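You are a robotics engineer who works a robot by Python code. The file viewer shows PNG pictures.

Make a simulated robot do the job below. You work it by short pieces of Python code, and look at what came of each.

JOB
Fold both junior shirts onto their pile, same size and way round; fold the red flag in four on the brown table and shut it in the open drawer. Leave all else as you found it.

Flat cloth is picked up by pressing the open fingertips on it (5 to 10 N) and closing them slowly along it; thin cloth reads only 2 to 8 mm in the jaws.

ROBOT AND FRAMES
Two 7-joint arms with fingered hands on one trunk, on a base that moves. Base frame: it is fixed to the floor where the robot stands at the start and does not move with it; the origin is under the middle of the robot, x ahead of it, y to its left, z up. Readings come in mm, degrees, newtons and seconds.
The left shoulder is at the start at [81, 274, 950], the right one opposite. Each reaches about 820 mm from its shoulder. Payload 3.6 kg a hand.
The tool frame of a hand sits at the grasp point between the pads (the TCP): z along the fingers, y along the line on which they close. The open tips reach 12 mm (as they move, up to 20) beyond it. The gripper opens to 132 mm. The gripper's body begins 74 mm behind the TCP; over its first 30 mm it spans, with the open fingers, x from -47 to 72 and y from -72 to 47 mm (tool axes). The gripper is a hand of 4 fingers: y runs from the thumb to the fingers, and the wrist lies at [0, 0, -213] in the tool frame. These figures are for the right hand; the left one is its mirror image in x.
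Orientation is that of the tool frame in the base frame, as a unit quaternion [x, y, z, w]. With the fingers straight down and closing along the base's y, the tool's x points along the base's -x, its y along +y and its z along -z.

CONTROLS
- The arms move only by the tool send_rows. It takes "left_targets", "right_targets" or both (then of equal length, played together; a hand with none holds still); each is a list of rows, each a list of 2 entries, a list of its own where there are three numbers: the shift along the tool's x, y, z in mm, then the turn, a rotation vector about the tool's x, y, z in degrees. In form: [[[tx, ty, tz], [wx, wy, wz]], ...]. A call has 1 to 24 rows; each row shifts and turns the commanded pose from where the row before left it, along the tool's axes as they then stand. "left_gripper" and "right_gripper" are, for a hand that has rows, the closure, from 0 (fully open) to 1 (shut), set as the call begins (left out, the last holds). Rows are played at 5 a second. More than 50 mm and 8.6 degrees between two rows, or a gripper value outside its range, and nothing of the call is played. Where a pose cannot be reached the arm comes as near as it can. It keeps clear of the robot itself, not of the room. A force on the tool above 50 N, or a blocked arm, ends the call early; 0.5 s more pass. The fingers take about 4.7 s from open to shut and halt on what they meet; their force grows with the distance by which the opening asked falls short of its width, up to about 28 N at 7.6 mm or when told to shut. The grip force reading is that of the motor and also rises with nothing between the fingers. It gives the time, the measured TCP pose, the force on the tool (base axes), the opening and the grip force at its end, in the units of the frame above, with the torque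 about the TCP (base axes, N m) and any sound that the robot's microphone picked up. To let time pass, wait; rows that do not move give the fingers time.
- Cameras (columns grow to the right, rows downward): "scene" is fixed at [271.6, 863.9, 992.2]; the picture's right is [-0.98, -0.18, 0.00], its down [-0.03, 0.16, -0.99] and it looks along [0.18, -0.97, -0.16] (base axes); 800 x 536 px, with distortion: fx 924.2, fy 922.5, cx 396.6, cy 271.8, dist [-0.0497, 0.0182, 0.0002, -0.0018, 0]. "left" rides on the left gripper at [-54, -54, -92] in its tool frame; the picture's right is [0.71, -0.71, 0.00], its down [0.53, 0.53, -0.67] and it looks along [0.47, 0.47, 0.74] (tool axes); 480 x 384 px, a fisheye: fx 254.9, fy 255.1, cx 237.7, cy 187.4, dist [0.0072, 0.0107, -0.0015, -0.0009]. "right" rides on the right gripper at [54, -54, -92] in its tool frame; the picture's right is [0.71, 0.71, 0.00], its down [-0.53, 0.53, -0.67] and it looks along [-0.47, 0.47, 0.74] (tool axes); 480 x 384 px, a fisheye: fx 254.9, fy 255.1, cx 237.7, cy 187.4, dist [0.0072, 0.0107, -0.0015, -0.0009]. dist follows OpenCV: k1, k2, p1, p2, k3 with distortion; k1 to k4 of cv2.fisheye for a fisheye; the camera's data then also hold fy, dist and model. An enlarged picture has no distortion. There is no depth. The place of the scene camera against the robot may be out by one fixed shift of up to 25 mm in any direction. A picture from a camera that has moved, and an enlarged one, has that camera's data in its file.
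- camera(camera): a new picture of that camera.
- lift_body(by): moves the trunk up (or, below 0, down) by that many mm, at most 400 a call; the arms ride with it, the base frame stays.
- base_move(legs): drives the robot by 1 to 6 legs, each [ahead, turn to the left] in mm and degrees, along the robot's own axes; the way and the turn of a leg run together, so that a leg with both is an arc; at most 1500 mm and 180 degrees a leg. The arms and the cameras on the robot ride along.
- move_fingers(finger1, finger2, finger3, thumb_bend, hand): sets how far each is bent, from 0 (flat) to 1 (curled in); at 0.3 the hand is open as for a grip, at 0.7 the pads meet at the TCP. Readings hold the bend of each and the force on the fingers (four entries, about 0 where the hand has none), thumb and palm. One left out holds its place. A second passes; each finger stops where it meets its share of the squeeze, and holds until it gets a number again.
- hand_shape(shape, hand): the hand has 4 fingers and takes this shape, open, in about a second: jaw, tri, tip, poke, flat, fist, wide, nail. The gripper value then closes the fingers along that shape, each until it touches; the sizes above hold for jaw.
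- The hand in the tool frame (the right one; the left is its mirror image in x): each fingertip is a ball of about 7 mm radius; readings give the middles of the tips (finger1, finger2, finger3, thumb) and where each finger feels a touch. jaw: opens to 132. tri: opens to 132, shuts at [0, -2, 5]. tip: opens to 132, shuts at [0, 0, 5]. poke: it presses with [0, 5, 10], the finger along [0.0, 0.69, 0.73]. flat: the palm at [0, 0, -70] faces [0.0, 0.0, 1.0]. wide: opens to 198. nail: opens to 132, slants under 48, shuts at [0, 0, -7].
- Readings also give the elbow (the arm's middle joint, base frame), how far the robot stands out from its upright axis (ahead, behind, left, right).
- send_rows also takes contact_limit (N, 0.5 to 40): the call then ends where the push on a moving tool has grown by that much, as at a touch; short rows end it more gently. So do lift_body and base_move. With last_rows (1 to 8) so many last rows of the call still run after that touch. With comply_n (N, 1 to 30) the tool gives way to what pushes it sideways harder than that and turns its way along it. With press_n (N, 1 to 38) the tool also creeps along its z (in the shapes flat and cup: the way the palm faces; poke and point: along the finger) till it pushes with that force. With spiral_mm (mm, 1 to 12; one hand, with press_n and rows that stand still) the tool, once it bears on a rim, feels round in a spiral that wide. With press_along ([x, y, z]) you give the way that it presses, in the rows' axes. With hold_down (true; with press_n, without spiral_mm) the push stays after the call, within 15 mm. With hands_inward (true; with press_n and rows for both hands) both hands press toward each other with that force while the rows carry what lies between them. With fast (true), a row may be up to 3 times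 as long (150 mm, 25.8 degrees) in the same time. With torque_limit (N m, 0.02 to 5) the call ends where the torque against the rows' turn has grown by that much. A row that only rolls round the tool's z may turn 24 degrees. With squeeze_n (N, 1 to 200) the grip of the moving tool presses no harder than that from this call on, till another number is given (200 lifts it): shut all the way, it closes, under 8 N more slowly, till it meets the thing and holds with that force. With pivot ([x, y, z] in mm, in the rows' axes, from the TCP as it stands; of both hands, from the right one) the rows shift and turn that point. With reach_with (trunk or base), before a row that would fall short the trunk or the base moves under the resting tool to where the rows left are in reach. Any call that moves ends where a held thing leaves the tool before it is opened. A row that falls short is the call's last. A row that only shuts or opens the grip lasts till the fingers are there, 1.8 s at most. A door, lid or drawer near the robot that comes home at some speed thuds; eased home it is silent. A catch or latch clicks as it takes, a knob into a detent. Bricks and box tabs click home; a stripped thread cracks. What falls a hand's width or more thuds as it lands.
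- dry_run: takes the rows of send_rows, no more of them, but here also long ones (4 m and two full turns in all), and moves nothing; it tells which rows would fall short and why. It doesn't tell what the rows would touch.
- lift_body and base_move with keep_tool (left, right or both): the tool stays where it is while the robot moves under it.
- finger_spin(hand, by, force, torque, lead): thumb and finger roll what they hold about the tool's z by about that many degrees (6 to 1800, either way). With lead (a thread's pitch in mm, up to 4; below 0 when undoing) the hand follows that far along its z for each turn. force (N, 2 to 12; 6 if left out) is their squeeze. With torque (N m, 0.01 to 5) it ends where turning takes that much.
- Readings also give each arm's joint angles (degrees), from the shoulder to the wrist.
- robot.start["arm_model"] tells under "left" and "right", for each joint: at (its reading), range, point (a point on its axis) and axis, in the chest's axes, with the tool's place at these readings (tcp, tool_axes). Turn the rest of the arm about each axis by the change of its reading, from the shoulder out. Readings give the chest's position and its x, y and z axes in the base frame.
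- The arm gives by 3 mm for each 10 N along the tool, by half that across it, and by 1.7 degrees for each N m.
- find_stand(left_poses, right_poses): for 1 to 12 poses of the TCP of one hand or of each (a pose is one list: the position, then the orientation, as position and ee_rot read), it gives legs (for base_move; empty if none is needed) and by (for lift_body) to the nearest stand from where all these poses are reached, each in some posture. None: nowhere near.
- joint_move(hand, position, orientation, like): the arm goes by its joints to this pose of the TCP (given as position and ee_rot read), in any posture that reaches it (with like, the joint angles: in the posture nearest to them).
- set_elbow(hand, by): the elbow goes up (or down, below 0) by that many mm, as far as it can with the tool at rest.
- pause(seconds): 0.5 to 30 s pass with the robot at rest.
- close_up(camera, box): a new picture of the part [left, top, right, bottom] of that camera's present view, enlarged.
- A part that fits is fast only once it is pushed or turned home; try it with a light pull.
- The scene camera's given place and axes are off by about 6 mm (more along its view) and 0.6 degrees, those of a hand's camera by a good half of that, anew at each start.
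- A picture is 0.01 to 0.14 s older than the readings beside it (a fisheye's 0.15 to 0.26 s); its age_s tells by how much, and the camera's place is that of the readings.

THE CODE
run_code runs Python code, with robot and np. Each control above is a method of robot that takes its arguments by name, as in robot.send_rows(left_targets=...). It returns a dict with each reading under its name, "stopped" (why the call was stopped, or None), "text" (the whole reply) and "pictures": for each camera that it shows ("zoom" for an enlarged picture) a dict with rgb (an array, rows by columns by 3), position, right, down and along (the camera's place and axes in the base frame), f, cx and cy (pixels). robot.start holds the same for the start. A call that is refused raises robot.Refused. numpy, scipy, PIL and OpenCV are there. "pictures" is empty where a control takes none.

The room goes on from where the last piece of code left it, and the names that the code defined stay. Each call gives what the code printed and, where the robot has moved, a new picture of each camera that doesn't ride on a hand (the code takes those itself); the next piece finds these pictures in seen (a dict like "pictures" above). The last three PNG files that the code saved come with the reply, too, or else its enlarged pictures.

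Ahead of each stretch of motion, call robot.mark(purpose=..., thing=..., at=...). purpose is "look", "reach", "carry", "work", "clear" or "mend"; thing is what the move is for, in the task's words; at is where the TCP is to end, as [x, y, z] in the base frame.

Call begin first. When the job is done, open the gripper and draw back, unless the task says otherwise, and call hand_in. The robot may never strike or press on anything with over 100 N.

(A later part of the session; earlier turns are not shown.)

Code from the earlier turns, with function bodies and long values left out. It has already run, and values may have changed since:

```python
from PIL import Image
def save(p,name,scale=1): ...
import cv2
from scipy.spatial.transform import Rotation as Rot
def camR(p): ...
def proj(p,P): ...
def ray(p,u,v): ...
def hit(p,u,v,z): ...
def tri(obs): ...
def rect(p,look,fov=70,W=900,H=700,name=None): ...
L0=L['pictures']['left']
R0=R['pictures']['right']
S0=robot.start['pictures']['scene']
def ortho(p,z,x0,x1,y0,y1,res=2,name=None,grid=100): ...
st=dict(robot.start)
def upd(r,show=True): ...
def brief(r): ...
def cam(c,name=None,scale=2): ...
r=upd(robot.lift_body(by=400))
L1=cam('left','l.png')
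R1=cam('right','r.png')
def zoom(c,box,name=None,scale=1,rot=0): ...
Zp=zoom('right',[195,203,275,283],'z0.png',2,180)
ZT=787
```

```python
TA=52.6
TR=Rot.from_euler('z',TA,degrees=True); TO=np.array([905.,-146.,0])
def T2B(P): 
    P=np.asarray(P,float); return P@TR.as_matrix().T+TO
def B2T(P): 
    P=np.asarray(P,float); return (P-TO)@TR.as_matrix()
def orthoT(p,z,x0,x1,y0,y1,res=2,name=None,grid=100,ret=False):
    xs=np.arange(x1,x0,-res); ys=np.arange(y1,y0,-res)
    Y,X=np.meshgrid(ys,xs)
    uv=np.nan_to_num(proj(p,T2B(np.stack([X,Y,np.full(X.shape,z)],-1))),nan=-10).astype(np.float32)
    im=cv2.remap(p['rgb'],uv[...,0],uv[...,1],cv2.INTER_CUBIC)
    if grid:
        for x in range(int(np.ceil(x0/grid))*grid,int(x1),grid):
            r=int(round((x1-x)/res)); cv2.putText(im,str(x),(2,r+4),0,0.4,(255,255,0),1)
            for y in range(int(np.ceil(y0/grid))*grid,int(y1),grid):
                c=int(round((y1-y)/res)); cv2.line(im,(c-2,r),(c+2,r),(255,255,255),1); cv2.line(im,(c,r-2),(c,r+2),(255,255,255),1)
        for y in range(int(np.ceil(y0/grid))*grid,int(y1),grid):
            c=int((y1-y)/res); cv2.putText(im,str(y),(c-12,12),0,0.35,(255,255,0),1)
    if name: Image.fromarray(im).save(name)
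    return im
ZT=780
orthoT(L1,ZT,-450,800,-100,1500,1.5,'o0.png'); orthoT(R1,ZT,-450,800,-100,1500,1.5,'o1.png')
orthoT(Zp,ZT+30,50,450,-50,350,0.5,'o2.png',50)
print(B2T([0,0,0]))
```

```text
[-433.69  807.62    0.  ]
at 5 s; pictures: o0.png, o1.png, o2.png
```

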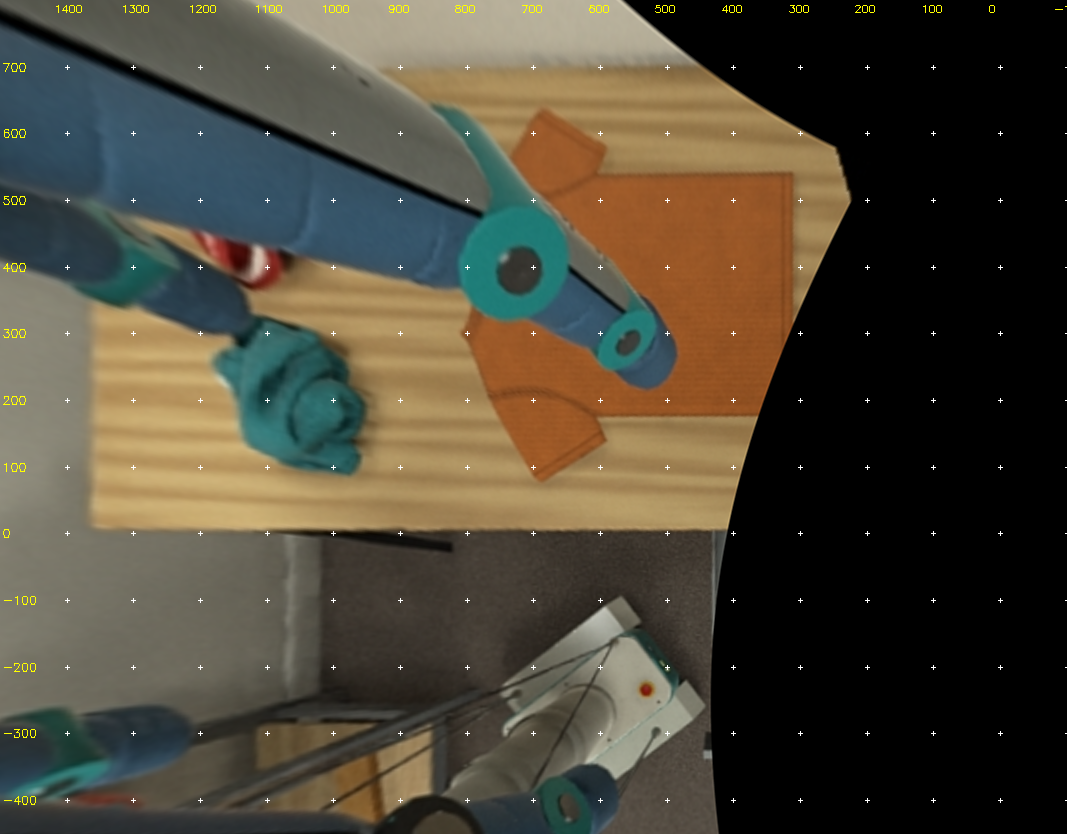

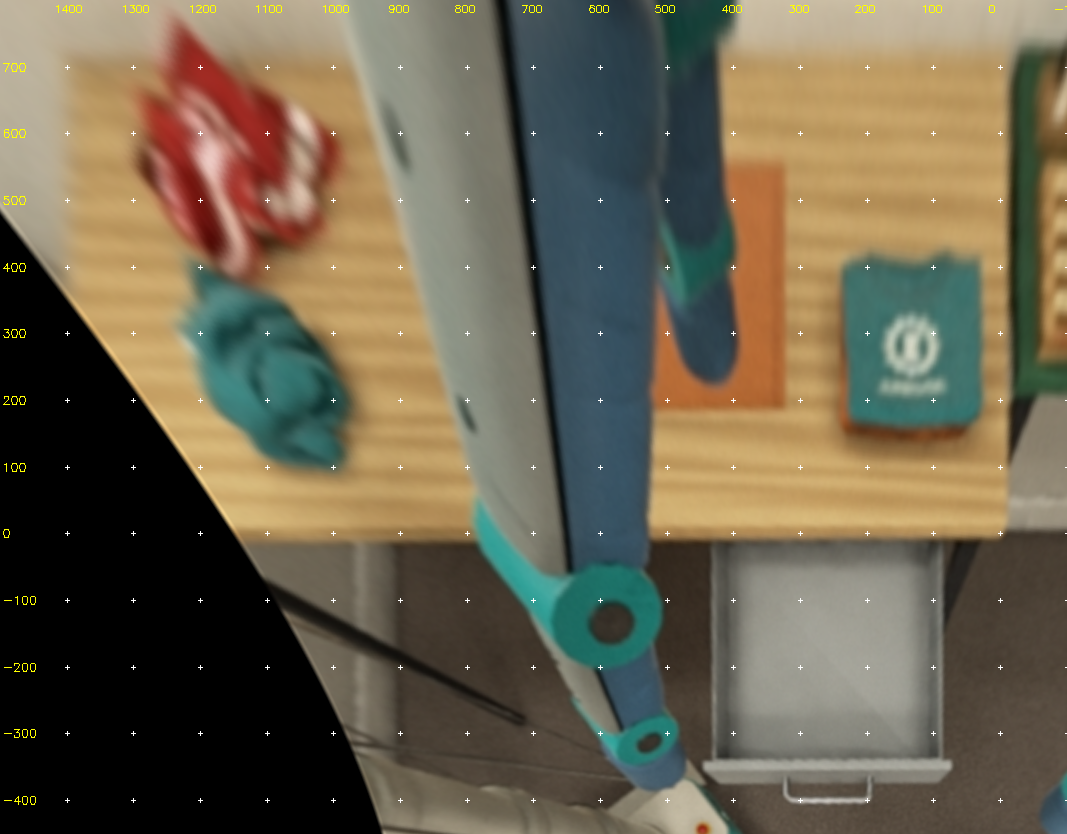

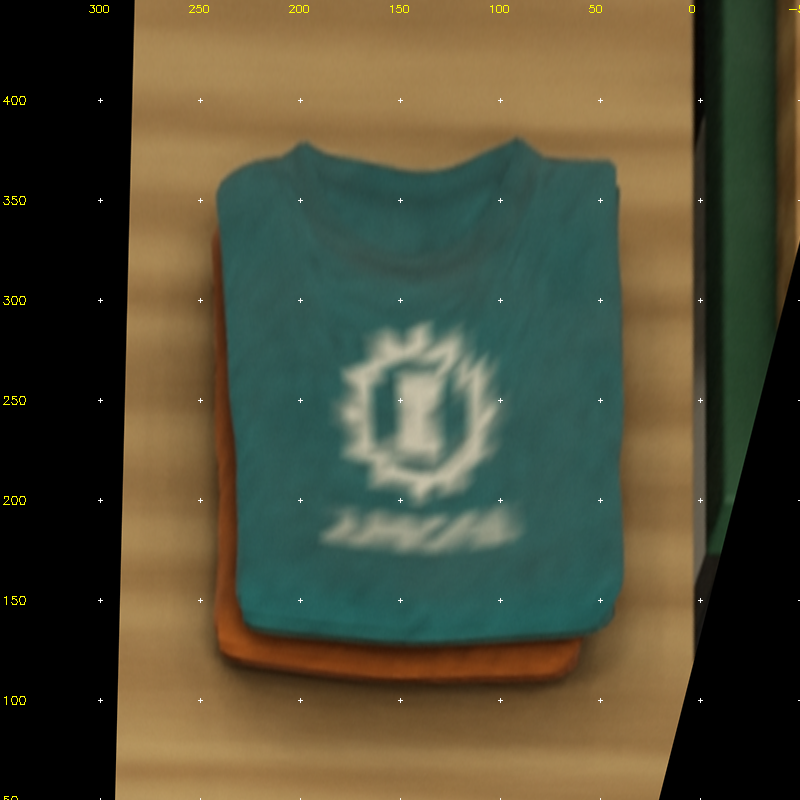

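```python
def hity(p,u,v,y):
    r=ray(p,u,v); return p['position']+r*(y-p['position'][1])/r[1]
print('torso front at start')
for u,v in [(657,160),(670,225),(672,270),(663,288),(668,310),(686,330),(688,360),(715,430),(745,475),(790,500)]: print(u,v,hity(S0,u,v,0))
print('rod',[hity(S0,u,v,60) for u,v in [(708,357),(690,530)]])
S1=seen['scene']
print('rods high',[hity(S1,u,v,60) for u,v in [(727,5),(692,530),(795,60),(765,420)]])
for u,v in [(503,113),(634,8),(718,110),(612,232),(530,90),(600,40)]: print('base',hit(L1,u/2,v/2,200),hit(L1,u/2,v/2,100))
# rod feet by triangulation
print(tri([(L0,598/2,180/2),(L1,560/2,120/2),(R1,656/2,12/2)]))
print(tri([(L0,746/2,106/2),(L1,665/2,66/2)]))
print(tri([(L0,515/2,166/2),(L1,503/2,116/2)]))
print(tri([(L0,698/2,20/2),(L1,634/2,9/2),(R1,580/2,20/2)]))
# drawer corners
print('drawer')
for ob in [[(R0,853/2,345/2),(R1,665/2,146/2),(S0,499,332)],[(R0,240/2,402/2),(R1,357/2,177/2),(S0,292,290)]]:
    X,e=tri(ob); print(B2T(X),e)
X,e=tri([(R0,655/2,250/2),(R1,558/2,106/2)]); print('handle',B2T(X),e)
X,e=tri([(R0,425/2,275/2),(R1,453/2,118/2)]); print('handle',B2T(X),e)
```

```text
torso front at start
657 160 [191.56   0.   959.27]
670 225 [177.59   0.   900.47]
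672 270 [173.93   0.   859.03]
663 288 [181.22   0.   842.  ]
668 310 [175.78   0.   821.5 ]
686 330 [158.7    0.   803.23]
688 360 [155.44   0.   774.78]
715 430 [127.33   0.   708.38]
745 475 [ 97.45   0.   665.78]
790 500 [ 55.19   0.   643.66]
rod [array([146.94,  60.  , 793.28]), array([153.27,  60.  , 633.77])]
rods high [array([ 146.31,   60.  , 1087.84]), array([151.54,  60.  , 633.9 ]), array([  90.86,   60.  , 1043.69]), array([ 96.14,  60.  , 739.42])]
base [280.73 184.71 200.  ] [260.8  195.68 100.  ]
base [ 271.45 -210.63  200.  ] [ 250.76 -232.44  100.  ]
base [ -55.74 -229.44  200.  ] [-103.57 -252.81  100.  ]
base [-147.14  190.35  200.  ] [-202.55  201.8   100.  ]
base [278.84 101.11 200.  ] [258.76 105.15 100.  ]
base [262.58 -99.43 200.  ] [ 241.15 -112.02  100.  ]
(array([-112.86,  113.49, -640.82]), [83.66911346461248, 50.99789306931736, 64.91434234399588])
(array([ 123.63, -177.47,  219.86]), [1.4602670526668335, 1.460267052666788])
(array([262.13, 199.59, 129.51]), [2.074298837748798, 2.0742988377488008])
(array([ 250.64, -224.72,  109.87]), [3.547411850822187, 3.851255128088531, 3.5920954382263846])
drawer
[-339.6   452.91  761.53] [3.1105562491135412, 1.6001668800348299, 2.228858976138967]
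[-336.39   67.61  755.68] [2.6010829908236865, 1.1210387310321757, 3.3644084867874757]
handle [-382.68  329.99  705.21] [0.5240688502869069, 0.5240688502869391]
handle [-381.49  194.64  707.11] [0.7972027972501878, 0.7972027972502849]
at 5 s; pictures: none, as the robot has not moved
```

```python
import time
Za=zoom('left',[240,0,480,240],'z0.png',2)
Zb=zoom('right',[280,0,480,200],'z1.png',2)
```

```text
at 5 s; pictures: z0.png, z1.png
```

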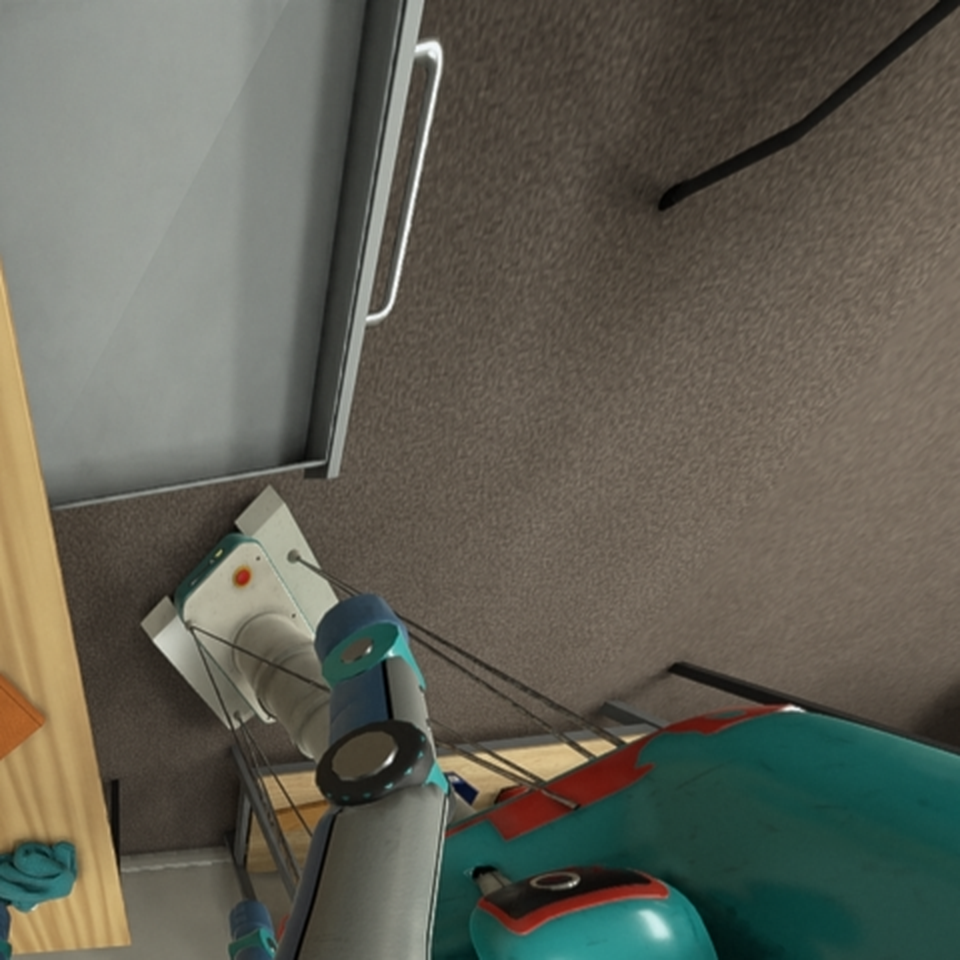

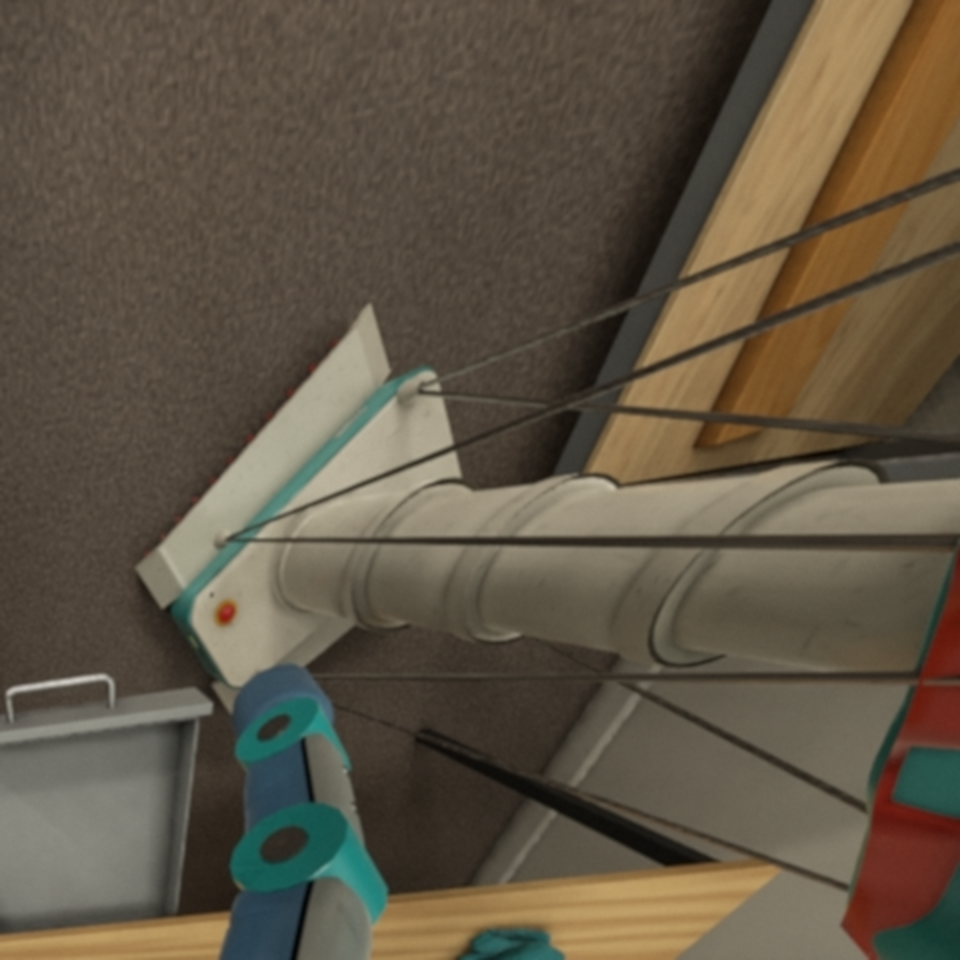

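```python
print('rack',[B2T(hit(Za,u/2,v/2,0)) for u,v in [(232,742),(603,712),(670,668),(662,205),(113,780),(150,852)]])
print('rack',[B2T(hit(Zb,u/2,v/2,0)) for u,v in [(555,475),(770,0),(420,737),(500,850)]])
from scipy.optimize import least_squares
AM=robot.start['arm_model']
def rotm(a,th):
    a=np.asarray(a,float); a=a/np.linalg.norm(a); K=np.array([[0,-a[2],a[1]],[a[2],0,-a[0]],[-a[1],a[0],0]])
    return np.eye(3)+np.sin(th)*K+(1-np.cos(th))*K@K
def fk_ch(h,q):
    m=AM[h]; Rm=np.eye(3); t=np.zeros(3); pts=[]; axs=[]
    for i in range(7):
        p=np.array(m['point'][i]); pts.append(Rm@p+t); axs.append(Rm@np.array(m['axis'][i]))
        Ri=rotm(m['axis'][i],np.radians(q[i]-m['at'][i])); ti=p-Ri@p
        t=Rm@ti+t; Rm=Rm@Ri
    return Rm@np.array(m['tcp'])+t, Rm@np.array(m['tool_axes']).T, np.array(pts), np.array(axs)
def chest_now():
    return np.array(st['chest position']), np.array(st['chest axes']).T
def fk(h,q,ch=None):
    cp,cR=ch if ch is not None else chest_now()
    p,Rm,pts,axs=fk_ch(h,q); return cR@p+cp, cR@Rm, pts@cR.T+cp, axs@cR.T
for h in('left','right'):
    p,Rm,pts,_=fk(h,st[h+'_joint angles']); print(p,st[h+'_position'],pts[3],st[h+'_elbow'],pts[1],Rot.from_matrix(Rm).as_quat())
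    print([np.linalg.norm(pts[i+1]-pts[i]) for i in range(6)],np.linalg.norm(pts[3]-pts[1]),np.linalg.norm(pts[5]-pts[3]))
def ik(h,P,Rm,q0,ch=None,w=0.02,marg=3):
    rg=np.array(AM[h]['range']); lo=rg[:,0]+marg; hi=rg[:,1]-marg; q0=np.clip(np.array(q0,float),lo+1e-3,hi-1e-3)
    def f(q):
        p,Rq,_,_=fk(h,q,ch); return np.r_[p-P,Rot.from_matrix(Rq@Rm.T).as_rotvec()*200,w*(q-q0)]
    s=least_squares(f,q0,bounds=(lo,hi),max_nfev=60); r=f(s.x)
    return s.x,np.linalg.norm(r[:3]),np.degrees(np.linalg.norm(r[3:6])/200)
```

```text
rack [array([-437.45, 1213.74,    0.  ]), array([-1815.55,  1276.45,     0.  ]), array([-1939.71,  1132.68,     0.  ]), array([-1210.76,   146.68,     0.  ]), array([  50.03, 1324.19,    0.  ]), array([ -72.85, 1761.96,    0.  ])]
rack [array([-488.31, 1394.37,    0.  ]), array([-970.78, 1382.16,    0.  ]), array([  61.73, 1359.06,    0.  ]), array([ 521.9 , 1833.46,    0.  ])]
[ 465.3   104.38 1315.7 ] [466.4, 104.6, 1313.8] [ 328.64  348.63 1449.72] [329.1, 348.9, 1450.0] [  40.11  275.28 1352.04] [-0.  1. -0. -0.]
[np.float64(68.04905576623871), np.float64(93.51217459220555), np.float64(220.39378911855155), np.float64(96.66914866996665), np.float64(195.85769287229647), np.float64(55.036303377878674)] 313.32462802341473 289.51008159104083
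[ 445.09 -365.31 1274.3 ] [446.2, -365.2, 1272.3] [ 219.69 -527.51 1405.15] [220.1, -527.0, 1405.1] [  40.09 -277.85 1344.66] [-0.  1.  0. -0.]
[np.float64(67.99311481200468), np.float64(93.67103902716853), np.float64(220.3455358394601), np.float64(96.6859733158862), np.float64(195.8013075893069), np.float64(54.95502385739982)] 313.4403706192471 289.4663753690093
at 5 s; pictures: none, as the robot has not moved
```

```python
def Rdown(yaw,tilt=(0,0)):
    # yaw: direction of the tool's y (thumb->finger) from +X of the given frame; fingers down
    y=np.array([np.cos(np.radians(yaw)),np.sin(np.radians(yaw)),0]); z=np.array([0,0,-1.]); x=np.cross(y,z)
    M=np.stack([x,y,z],1)
    # tilt: fingers point toward +X by tilt[0], toward +Y by tilt[1]
    return Rot.from_rotvec(np.radians([tilt[1],-tilt[0],0])).as_matrix()@M
ch0=(np.array([40.8,0,927.9]),np.array(robot.start['chest axes']).T)
q0={h:np.array(robot.start[h+'_joint angles']) for h in('left','right')}
for h,s in(('left',1),('right',-1)):
  for y in (-50,50,150,274,400):
    row=[]
    q=q0[h]
    for x in (250,300,400,500,600,620,640,660,680,700):
        q,e,ea=ik(h,np.array([x,s*y,790]),Rdown(90),q,ch0); row.append(f"{x}:{e:.0f}/{ea:.0f}(j6 {q[5]:.0f},j7 {q[6]:.0f})")
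    print(h,s*y,' '.join(row))
```

```text
left -50 250:0/0(j6 78,j7 31) 300:0/0(j6 80,j7 21) 400:0/0(j6 83,j7 2) 500:0/0(j6 87,j7 -18) 600:5/1(j6 92,j7 -52) 620:13/4(j6 89,j7 -53) 640:21/6(j6 87,j7 -54) 660:29/9(j6 84,j7 -55) 680:37/11(j6 81,j7 -56) 700:46/14(j6 79,j7 -57)
left 50 250:0/0(j6 78,j7 32) 300:0/0(j6 80,j7 21) 400:0/0(j6 84,j7 2) 500:0/0(j6 87,j7 -17) 600:0/0(j6 90,j7 -40) 620:0/0(j6 91,j7 -47) 640:0/0(j6 94,j7 -62) 660:9/3(j6 91,j7 -63) 680:18/5(j6 88,j7 -64) 700:26/8(j6 85,j7 -64)
left 150 250:18/5(j6 112,j7 29) 300:0/0(j6 112,j7 20) 400:0/0(j6 112,j7 -2) 500:0/0(j6 109,j7 -22) 600:0/0(j6 105,j7 -42) 620:0/0(j6 104,j7 -48) 640:0/0(j6 102,j7 -53) 660:0/0(j6 100,j7 -62) 680:5/1(j6 95,j7 -72) 700:14/4(j6 91,j7 -73)
left 274 250:36/10(j6 112,j7 -5) 300:11/3(j6 112,j7 -7) 400:0/0(j6 112,j7 -20) 500:0/0(j6 112,j7 -35) 600:0/0(j6 108,j7 -53) 620:0/0(j6 107,j7 -58) 640:0/0(j6 106,j7 -63) 660:0/0(j6 104,j7 -69) 680:0/0(j6 100,j7 -79) 700:8/2(j6 94,j7 -84)
left 400 250:14/4(j6 55,j7 -70) 300:0/0(j6 52,j7 -64) 400:0/0(j6 54,j7 -70) 500:0/0(j6 67,j7 -70) 600:31/9(j6 69,j7 -72) 620:41/12(j6 66,j7 -72) 640:51/14(j6 64,j7 -73) 660:62/17(j6 61,j7 -73) 680:73/19(j6 58,j7 -74) 700:84/22(j6 56,j7 -74)
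right 50 250:0/0(j6 37,j7 169) 300:0/0(j6 41,j7 164) 400:0/0(j6 51,j7 154) 500:0/0(j6 63,j7 143) 600:5/1(j6 89,j7 126) 620:13/4(j6 87,j7 125) 640:21/6(j6 85,j7 125) 660:29/9(j6 83,j7 124) 680:37/11(j6 81,j7 124) 700:46/14(j6 78,j7 123)
right -50 250:1/1(j6 31,j7 169) 300:0/0(j6 35,j7 164) 400:0/0(j6 45,j7 153) 500:0/0(j6 56,j7 141) 600:0/0(j6 72,j7 127) 620:0/0(j6 78,j7 123) 640:0/0(j6 90,j7 115) 660:9/3(j6 88,j7 115) 680:18/5(j6 86,j7 115) 700:26/8(j6 84,j7 115)
right -150 250:18/5(j6 35,j7 157) 300:0/0(j6 30,j7 155) 400:0/0(j6 41,j7 144) 500:0/0(j6 52,j7 133) 600:0/0(j6 66,j7 121) 620:0/0(j6 69,j7 118) 640:0/0(j6 74,j7 115) 660:0/0(j6 81,j7 110) 680:5/1(j6 89,j7 105) 700:14/4(j6 87,j7 106)
right -274 250:38/10(j6 107,j7 169) 300:13/4(j6 105,j7 169) 400:0/0(j6 108,j7 160) 500:0/0(j6 109,j7 145) 600:0/0(j6 106,j7 127) 620:0/0(j6 105,j7 123) 640:0/0(j6 104,j7 118) 660:0/0(j6 102,j7 112) 680:0/0(j6 99,j7 102) 700:8/2(j6 94,j7 96)
right -400 250:14/4(j6 55,j7 110) 300:0/0(j6 52,j7 116) 400:0/0(j6 54,j7 110) 500:0/0(j6 67,j7 110) 600:31/9(j6 69,j7 108) 620:41/12(j6 66,j7 108) 640:51/14(j6 64,j7 107) 660:62/17(j6 61,j7 107) 680:73/19(j6 58,j7 106) 700:84/22(j6 55,j7 106)
at 5 s; pictures: none, as the robot has not moved
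```

```python
def pose(h):
    return B2T(st[h+'_position']), TR.as_matrix().T@Rot.from_quat(st[h+'_ee_rot']).as_matrix()
def baseT():
    x,y,a=st['robot x, y, heading']; return np.r_[B2T([x,y,0])[:2],a-TA]
def mark(purpose,thing,atT): robot.mark(purpose=purpose,thing=thing,at=[float(v) for v in np.round(T2B(atT))])
def brief(r):
    s=f"t={r.get('time_s')} stop={r.get('stopped')} baseT={baseT().round(1)} chestz={st['chest position'][2]}"
    for h in('left','right'):
        P,M=pose(h); F=np.array(st[h+'_force'])@TR.as_matrix()
        s+=f"\n {h}: T={P.round(1)} z_ax={M[:,2].round(2)} y_ax={M[:,1].round(2)} F={F.round(1)} open={st[h+'_opening']} ff={st[h+'_finger_force']} q={np.round(st[h+'_joint angles']).astype(int).tolist()}"
    for k in r:
        if 'sound' in k or 'short' in k or 'heard' in k: s+=f"\n {k}: {r[k]}"
    print(s)
mark('reach','orange junior shirt',[105,680,1000])
r=upd(robot.base_move(legs=[[125,0],[0,31]]))
L2=cam('left','l.png');R2=cam('right','r.png')
```

```text
t=8.3 stop=None baseT=[-367.8  683.9  -22.1] chestz=1327.8
 left: T=[ 105.3  608.2 1314.7] z_ax=[-0.   -0.01 -1.  ] y_ax=[ 0.37  0.93 -0.01] F=[ 0.3 -0.1 -0.1] open=131.9 ff=0.1 q=[102, 41, -66, 82, -74, 104, -23]
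 right: T=[ -89.6  181.1 1272.6] z_ax=[-0.  0. -1.] y_ax=[0.37 0.93 0.  ] F=[ 0.1 -0.1 -0.1] open=131.9 ff=0.1 q=[80, 76, -55, 98, -78, 105, 132]
at 8 s; pictures: scene, l.png, r.png
```

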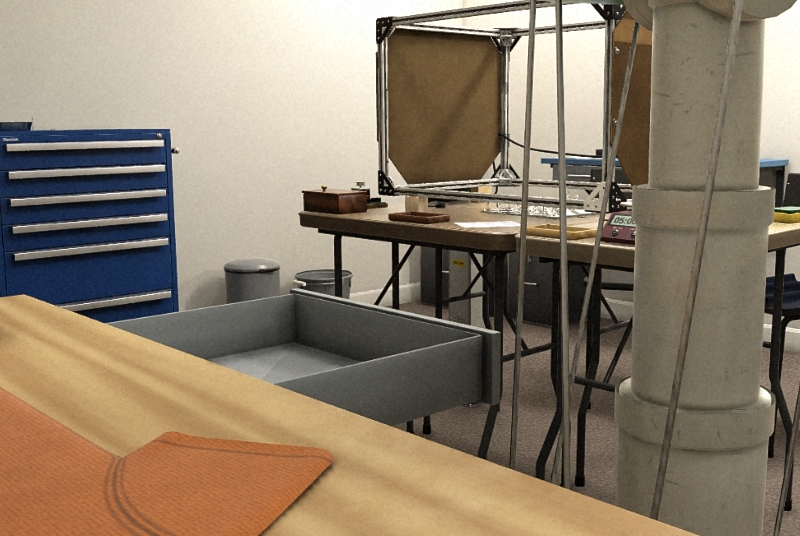

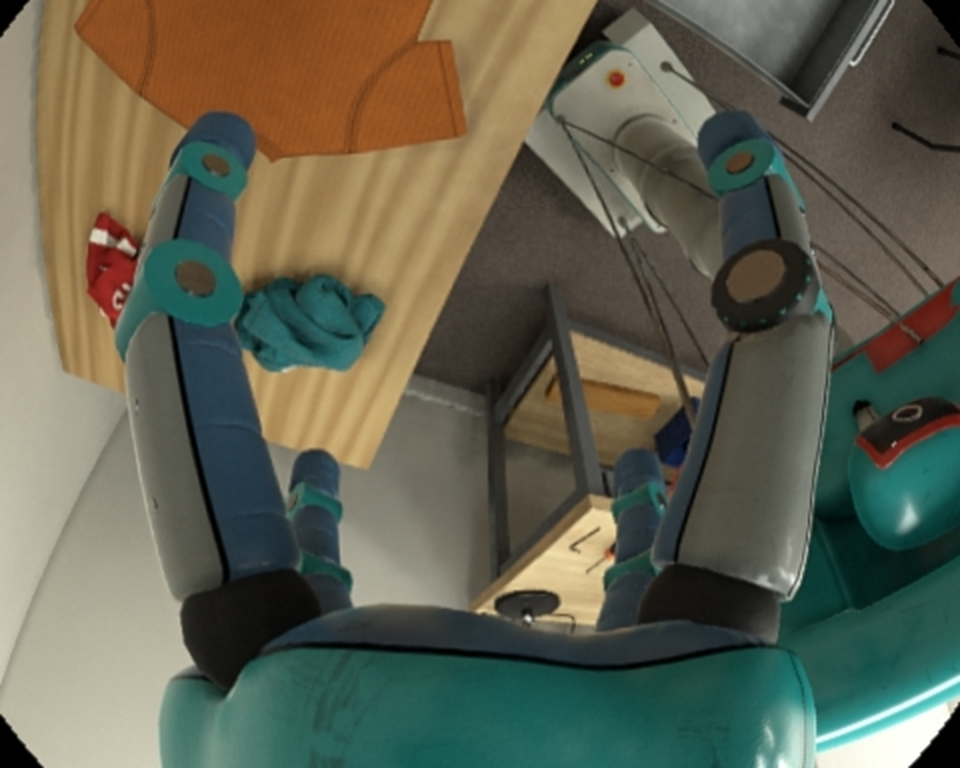

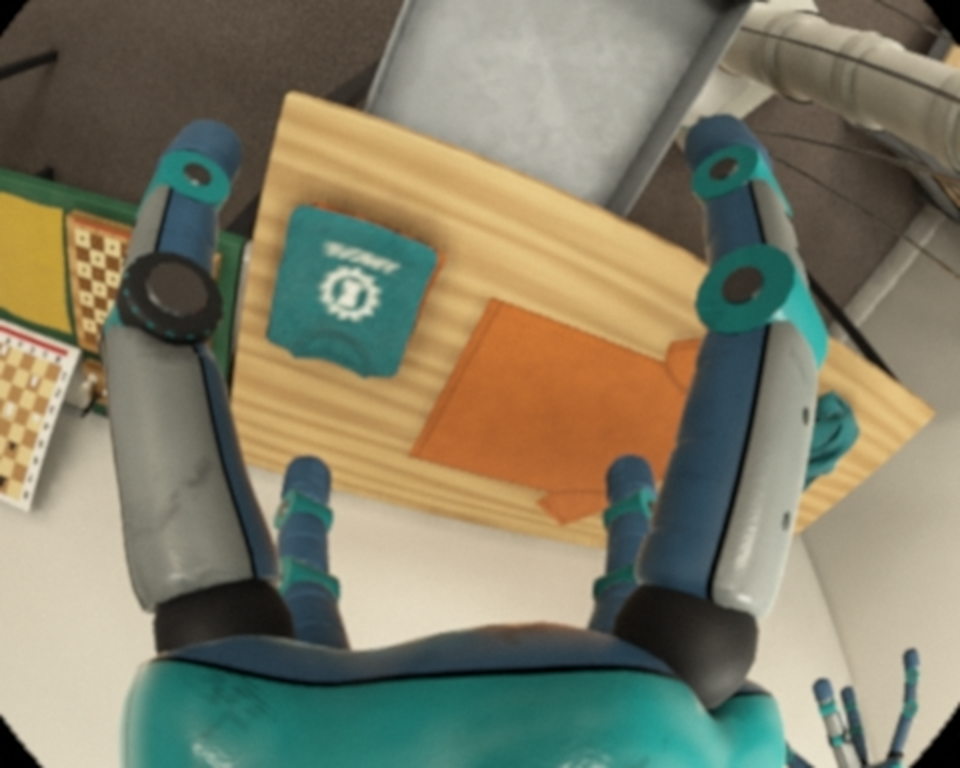

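```python
print(B2T(st['chest position']),st['robot x, y, heading'],st['chest axes'])
ZL2=zoom('left',[30,0,260,110]); ZR2=zoom('right',[120,80,340,280]); Zp2=zoom('right',[125,90,230,195],'z0.png',2,180)
a=orthoT(ZL2,ZT,-50,750,200,900,1,'o0.png',50); b=orthoT(ZR2,ZT,-50,750,-50,900,1,'o1.png',50)
for nm,ob in [('sleeve top',[(L1,382/2,224/2),(L2,467/2,133/2)]),('sleeve low',[(L1,322/2,164/2),(L2,452/2,41/2)]),('table FL',[(L1,490/2,505/2),(L2,368/2,468/2),(R2,934/2,412/2)]),('table FR',[(R1,366/2,389/2),(R2,288/2,93/2)]),('hem near',[(R1,572/2,449/2),(R2,492/2,298/2)]),('hem far',[(R1,571/2,546/2),(R2,411/2,455/2),(L1,30/2,66/2)]),('pile near-left',[(R1,519/2,449/2),(R2,437/2,251/2)]),('pile near-right',[(R1,413/2,453/2),(R2,296/2,206/2)]),('pile far-right',[(R1,437/2,523/2),(R2,268/2,338/2)])]:
    X,e=tri(ob); print(nm,B2T(X),np.round(e,1))
```

```text
[-365.05  684.75 1327.8 ] [138.3, -22.8, 30.5] [[0.8608, 0.5089, -0.0017], [-0.5089, 0.8608, 0.0005], [0.0018, 0.0004, 1.0]]
sleeve top [ 79.19 691.16 782.84] [1. 1.]
sleeve low [139.05 592.97 779.31] [1.7 1.7]
table FL [   9.92 1369.73  780.11] [4.9 6.4 8.9]
table FR [ 14.22 -10.86 761.73] [1.5 1.5]
hem near [177.22 323.17 790.46] [1.7 1.7]
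hem far [511.45 322.43 806.53] [4.8 3.1 2.5]
pile near-left [122.83 227.68 823.06] [4. 4.]
pile near-right [135.32  45.52 803.75] [2.5 2.5]
pile far-right [338.44  49.96 821.93] [3.3 3.3]
at 8 s; pictures: z0.png, o0.png, o1.png
```

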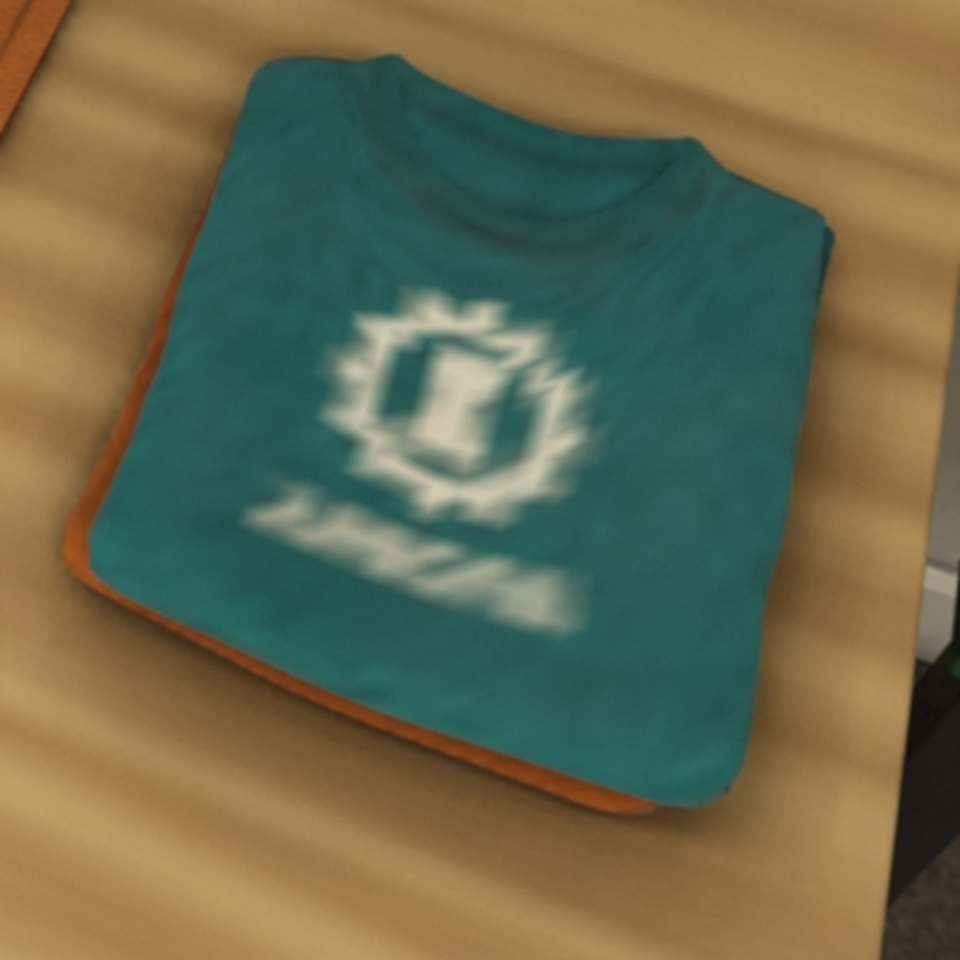

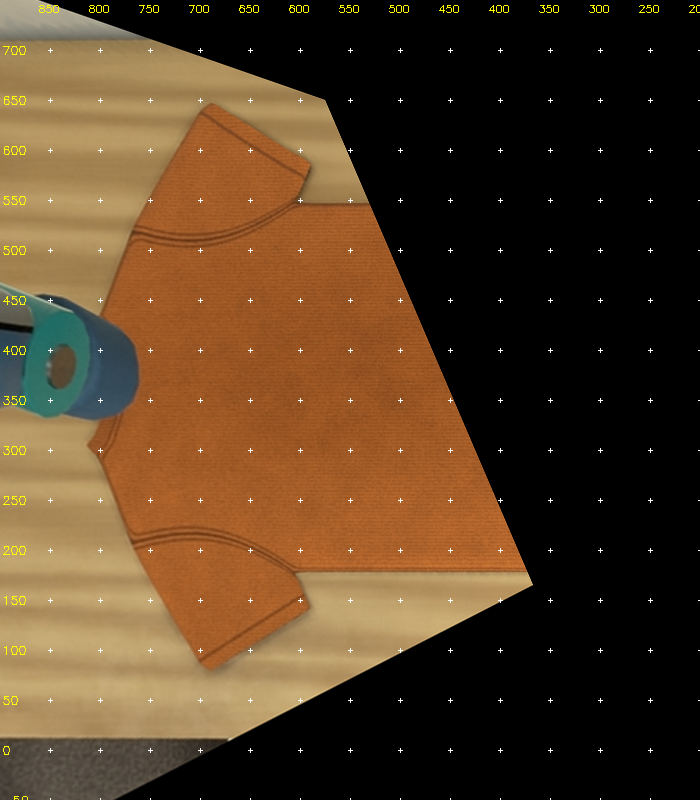

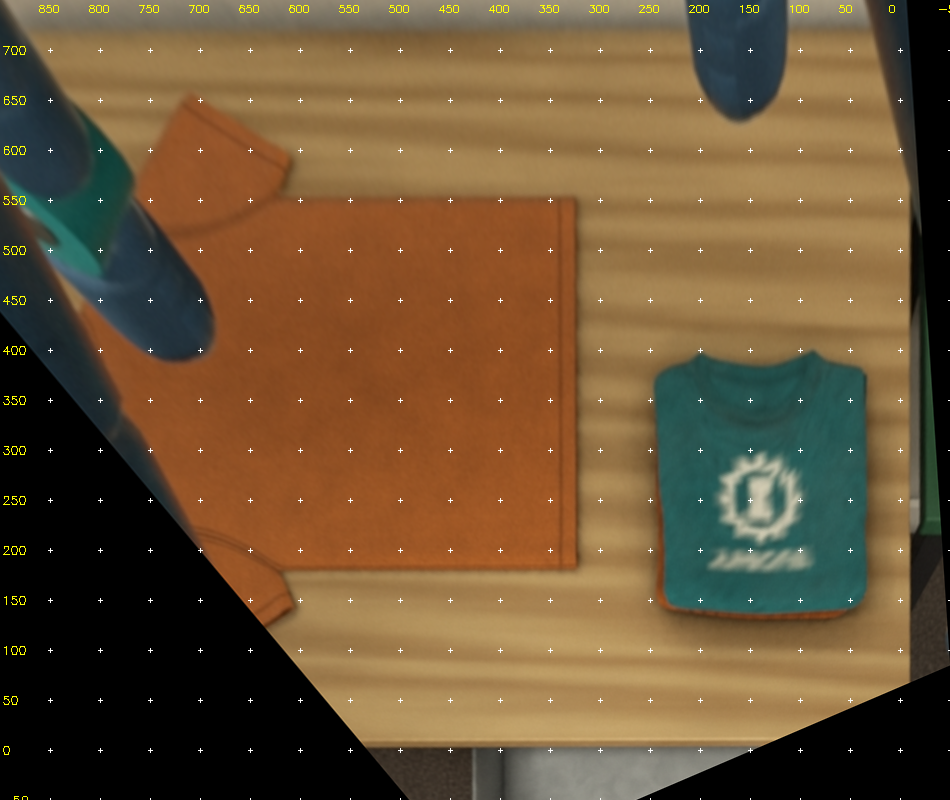

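```python
from scipy.spatial.transform import Slerp
from scipy.interpolate import CubicSpline, PchipInterpolator
def rows_from(P,M,poses):
    rows=[]
    for P1,M1 in poses:
        rows.append([(M.T@(P1-P)).round(2).tolist(),np.degrees(Rot.from_matrix(M.T@M1).as_rotvec()).round(3).tolist()]); P,M=P1,M1
    return rows
def curve(h,wps,start=None):
    # wps: list of (P,M or None); returns f(s), s in 0..1, and the length in rows at full speed
    P0,M0=start if start is not None else pose(h)
    Ps=[np.array(P0,float)];Ms=[M0]
    for P,M in wps: Ps.append(np.array(P,float) if P is not None else Ps[-1]); Ms.append(M if M is not None else Ms[-1])
    d=[max(np.linalg.norm(Ps[i+1]-Ps[i]),np.degrees(Rot.from_matrix(Ms[i].T@Ms[i+1]).magnitude())*5,0.01) for i in range(len(Ps)-1)]
    s=np.r_[0,np.cumsum(d)]; Lh=s[-1]; s=s/Lh
    fp=PchipInterpolator(s,np.array(Ps)); sl=Slerp(s,Rot.from_matrix(np.array(Ms)))
    return (lambda t:(fp(min(t,1)),sl(min(t,1)).as_matrix())),Lh
def plan(left=None,right=None,step=30,n=None,ease=True):
    cs={h:curve(h,w) for h,w in(('left',left),('right',right)) if w is not None}
    if n is None: n=max(1,int(np.ceil(max(c[1] for c in cs.values())/step)))
    while True:
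        t=np.arange(1,n+1)/n
        if ease and n>3: t=0.6*t+0.4*(3*t**2-2*t**3)
        out={h:[c[0](x) for x in t] for h,c in cs.items()}
        rr={h:rows_from(*pose(h),out[h]) for h in out}
        if all(np.linalg.norm(r[0])<49.5 and np.linalg.norm(r[1])<8.5 for h in rr for r in rr[h]): return out,rr
        n+=1
def dry(left=None,right=None):
    out,rr=plan(left,right,step=45)
    n=len(next(iter(out.values())))
    if n>24:
        idx=np.unique(np.linspace(0,n-1,24).round().astype(int)); rr={h:rows_from(*pose(h),[out[h][i] for i in idx]) for h in out}
    r=robot.dry_run(**{h+'_targets':rr[h] for h in rr}); print(r['text']); return r
def go(left=None,right=None,step=30,n=None,lg=None,rg=None,show=True,ease=True,**kw):
    out,rr=plan(left,right,step,n,ease); N=len(next(iter(rr.values())))
    k=int(np.ceil(N/24)); per=int(np.ceil(N/k))
    for i in range(0,N,per):
        a={h+'_targets':rr[h][i:i+per] for h in rr}
        if i==0:
            if lg is not None: a['left_gripper']=lg
            if rg is not None: a['right_gripper']=rg
        r=upd(robot.send_rows(**a,**kw),False)
        if r['stopped']: break
    global last; last=r
    if show: brief(r)
    return r
Z=[[0,0,0],[0,0,0]]
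def still(hs,n=1,show=True,**kw):
    global last
    last=upd(robot.send_rows(**{h+'_targets':[Z]*n for h in hs},**kw),show); return last
def G(mm): return float(np.clip(1-mm/132,0,1))
mark('reach','orange junior shirt',[103,680,935])
upd(robot.lift_body(by=-380))
upd(robot.hand_shape(shape='tip',hand='left'),False); r=upd(robot.hand_shape(shape='tip',hand='right'))
print(r['text'])
L3=cam('left','l.png');R3=cam('right','r.png')
```

```text
t=13.4 stop=None baseT=[-367.9  683.7  -22.1] chestz=948.2
 left: T=[106.1 608.9 935.1] z_ax=[-0.   -0.01 -1.  ] y_ax=[ 0.37  0.93 -0.01] F=[0. 0. 0.] open=131.9 ff=0.1 q=[106, 44, -57, 92, -76, 109, -15]
 right: T=[-89.2 182.  893.3] z_ax=[-0.  0. -1.] y_ax=[0.37 0.93 0.  ] F=[ 0.2 -0.1  0.1] open=131.9 ff=0.1 q=[79, 82, -42, 106, -76, 109, 136]
t=15.2 stop=None baseT=[-367.9  683.7  -22.1] chestz=948.2
 left: T=[106.1 608.7 934.2] z_ax=[-0.   -0.01 -1.  ] y_ax=[ 0.37  0.93 -0.01] F=[ 0.1 -0.   0.1] open=131.7 ff=0.1 q=[106, 44, -57, 92, -76, 109, -15]
 right: T=[-88.9 181.9 892.5] z_ax=[-0.  0. -1.] y_ax=[0.37 0.93 0.  ] F=[ 0.2 -0.1  0.3] open=131.9 ff=0.1 q=[79, 82, -42, 106, -76, 109, 136]
time_s: 15.2
left_position: [485.9, 308.0, 934.2]
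left_ee_rot: [-0.266, 0.964, -0.003, 0.001]
left_force: [0.1, 0.1, 0.1]
left_ft_torque: [-0.01, 0.01, 0.01]
left_opening: 131.7
left_finger_force: 0.1
left_shape: tip
left_bend: [0.06, 0.3, 0.06, 0.3]
left_finger forces: [0.0, 0.0, 0.0, 0.0, 0.0, 0.0]
left_fingertips: [[-96.8, 0.4, -9.8], [-0.1, 73.0, 5.1], [96.5, 0.1, -9.3], [-0.6, -72.7, 5.3]]
left_joint angles: [106.0, 43.8, -57.1, 91.5, -75.6, 108.9, -14.8]
left_elbow: [271.9, 475.9, 1047.0]
right_position: [706.5, -106.1, 892.5]
right_ee_rot: [-0.267, 0.964, 0.0, -0.001]
right_force: [0.2, 0.1, 0.3]
right_ft_torque: [-0.01, 0.02, 0.01]
right_opening: 131.9
right_finger_force: 0.1
right_shape: tip
right_bend: [0.07, 0.3, 0.07, 0.24]
right_finger forces: [0.0, 0.0, 0.0, 0.0, 0.0, 0.1]
right_fingertips: [[94.2, 0.0, -8.4], [0.2, 72.0, 4.6], [-93.5, 0.2, -8.2], [0.4, -73.1, 5.1]]
right_joint angles: [79.2, 81.6, -42.3, 106.4, -76.5, 109.1, 136.5]
right_elbow: [618.9, -363.9, 1006.9]
trunk travel left (down, up): [-225.0, 451.0]
robot x, y, heading: [138.4, -23.0, 30.5]
stands out: [570.0, 260.0, 430.0, 610.0]
chest position: [168.2, -2.5, 948.2]
chest axes: [[0.8494, 0.5022, -0.1619], [-0.5089, 0.8608, 0.0], [0.1394, 0.0824, 0.9868]]
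at 15 s; pictures: scene, l.png, r.png
```

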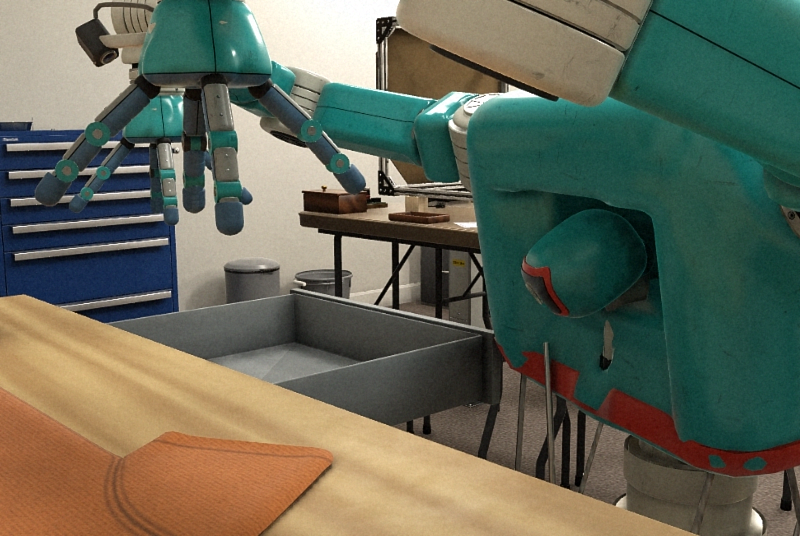

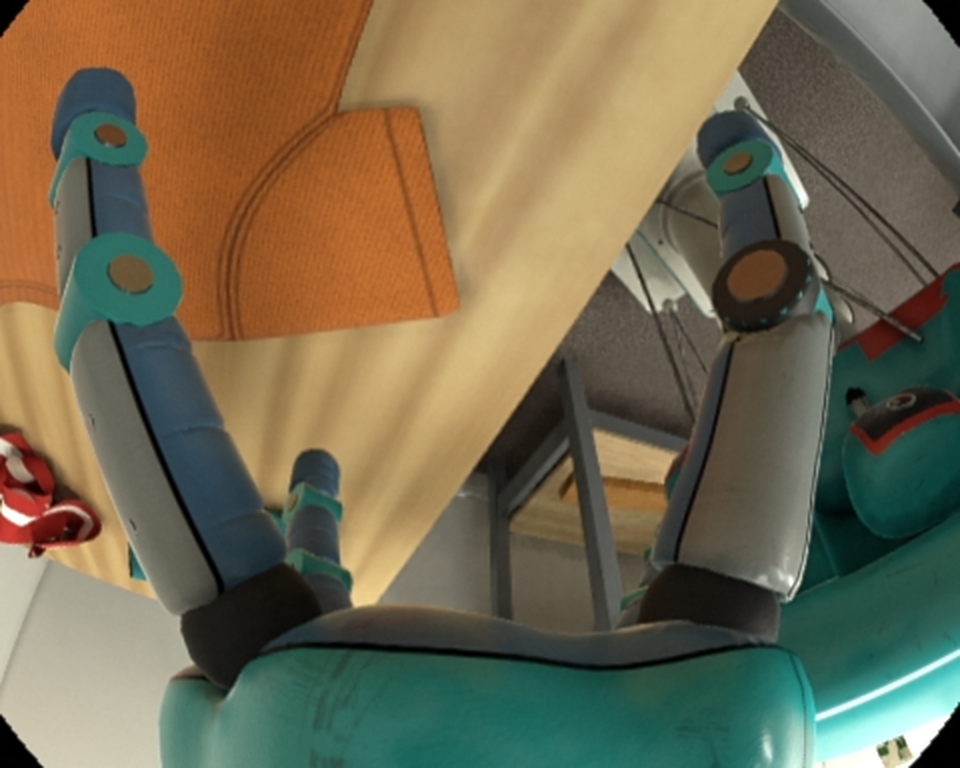

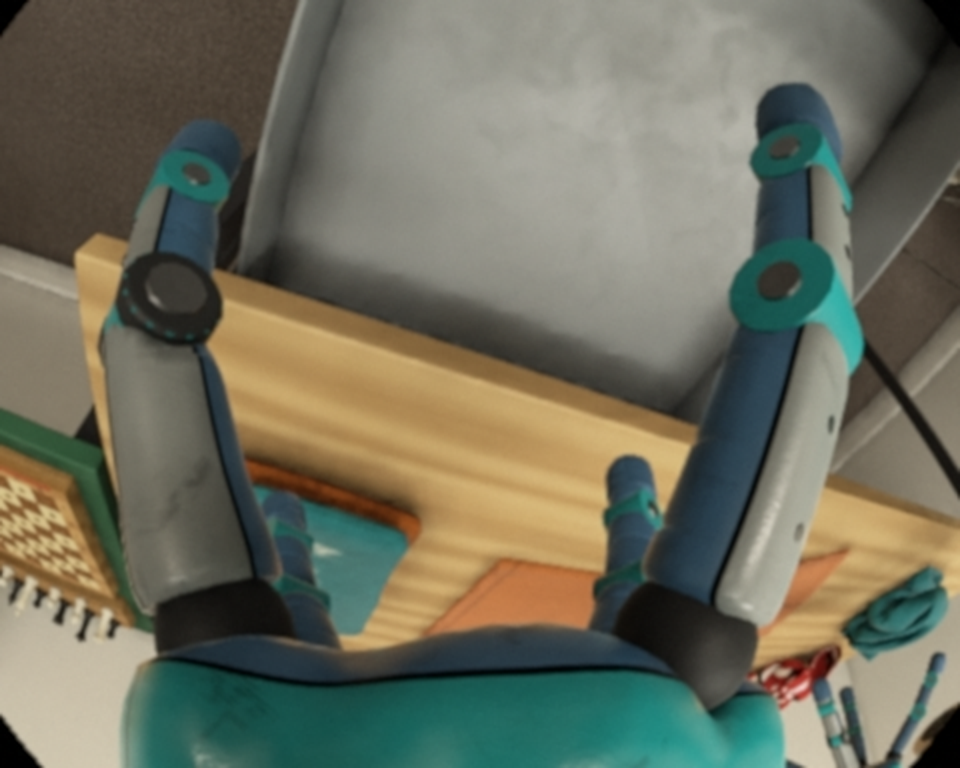

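```python
for nm,ob in [('sleeve top',[(L1,382/2,224/2),(L2,467/2,133/2),(L3,459/2,311/2)]),('sleeve low',[(L1,322/2,164/2),(L2,452/2,41/2),(L3,418/2,107/2)]),('hem near',[(R1,572/2,449/2),(R2,492/2,298/2),(R3,501/2,560/2)]),('table FR',[(R1,366/2,389/2),(R2,288/2,93/2),(R3,77/2,253/2)]),('pile nl',[(R1,519/2,449/2),(R2,437/2,251/2),(R3,407/2,538/2)])]:
    X,e=tri(ob); print(nm,B2T(X),np.round(e,1))
print(B2T(hit(L3,459/2,311/2,787)),B2T(hit(L3,418/2,107/2,787)))
ML=Rdown(180); MR=Rdown(210)
r=dry(left=[([103,683,860],ML)],right=[([60,290,910],Rdown(140)),([195,335,860],MR)])
```

```text
sleeve top [ 79.32 690.61 787.98] [1.8 1.7 2.3]
sleeve low [139.79 594.09 778.65] [1.4 2.6 2.3]
hem near [179.41 322.93 788.35] [2.3 1.6 1.6]
table FR [  9.62  -7.71 775.34] [6.1 1.  5.4]
pile nl [125.64 227.56 818.95] [4.7 3.6 1.2]
[ 79.71 693.82 787.  ] [140.79 594.19 787.  ]
every row is in reach
left fingertips at the last pose, as now bent (base frame): [[348.0, 409.0, 871.0], [380.0, 292.0, 856.0], [500.0, 292.0, 872.0], [469.0, 408.0, 857.0]]
right fingertips at the last pose, as now bent (base frame): [[850.0, 199.0, 870.0], [747.0, 140.0, 857.0], [664.0, 224.0, 870.0], [766.0, 284.0, 857.0]]
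at 15 s; pictures: scene
```

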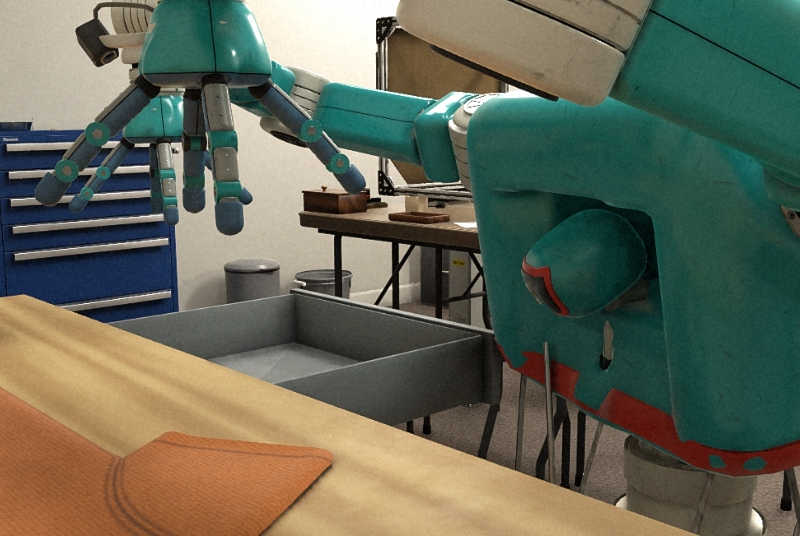

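```python
mark('reach','orange junior shirt, near sleeve and hem corner',[100,680,800])
r=go(left=[([100,680,850],ML)],right=[([60,290,900],Rdown(140)),([196,340,850],MR)],step=40,lg=G(40),rg=G(40))
print(r['left_fingertips'],r['right_fingertips'],r['left_bend'])
L4=cam('left','l.png');R4=cam('right','r.png')
print(pose('left')[1][:,1])
```

```text
t=20.7 stop=None baseT=[-367.9  683.7  -22.1] chestz=947.8
 left: T=[ 99.1 679.9 851.4] z_ax=[-0.  0. -1.] y_ax=[-1.  0.  0.] F=[0.1 0.2 0. ] open=38.9 ff=0.1 q=[108, 61, -78, 112, -71, 88, 96]
 right: T=[195.2 339.8 850.3] z_ax=[ 0. -0. -1.] y_ax=[-0.87 -0.5  -0.  ] F=[-0.1  0.1 -0.2] open=40.0 ff=0.1 q=[110, 14, -72, 14, -88, 99, -28]
[[-92.2, 0.1, -6.3], [0.1, 26.2, 4.9], [91.8, 0.0, -6.1], [0.5, -26.4, 5.9]] [[94.2, 0.0, -8.4], [0.5, 27.3, 5.0], [-93.5, 0.2, -8.2], [0.3, -27.4, 5.0]] [0.09, 0.58, 0.09, 0.59]
[-1.  0.  0.]
at 21 s; pictures: scene, l.png, r.png
```

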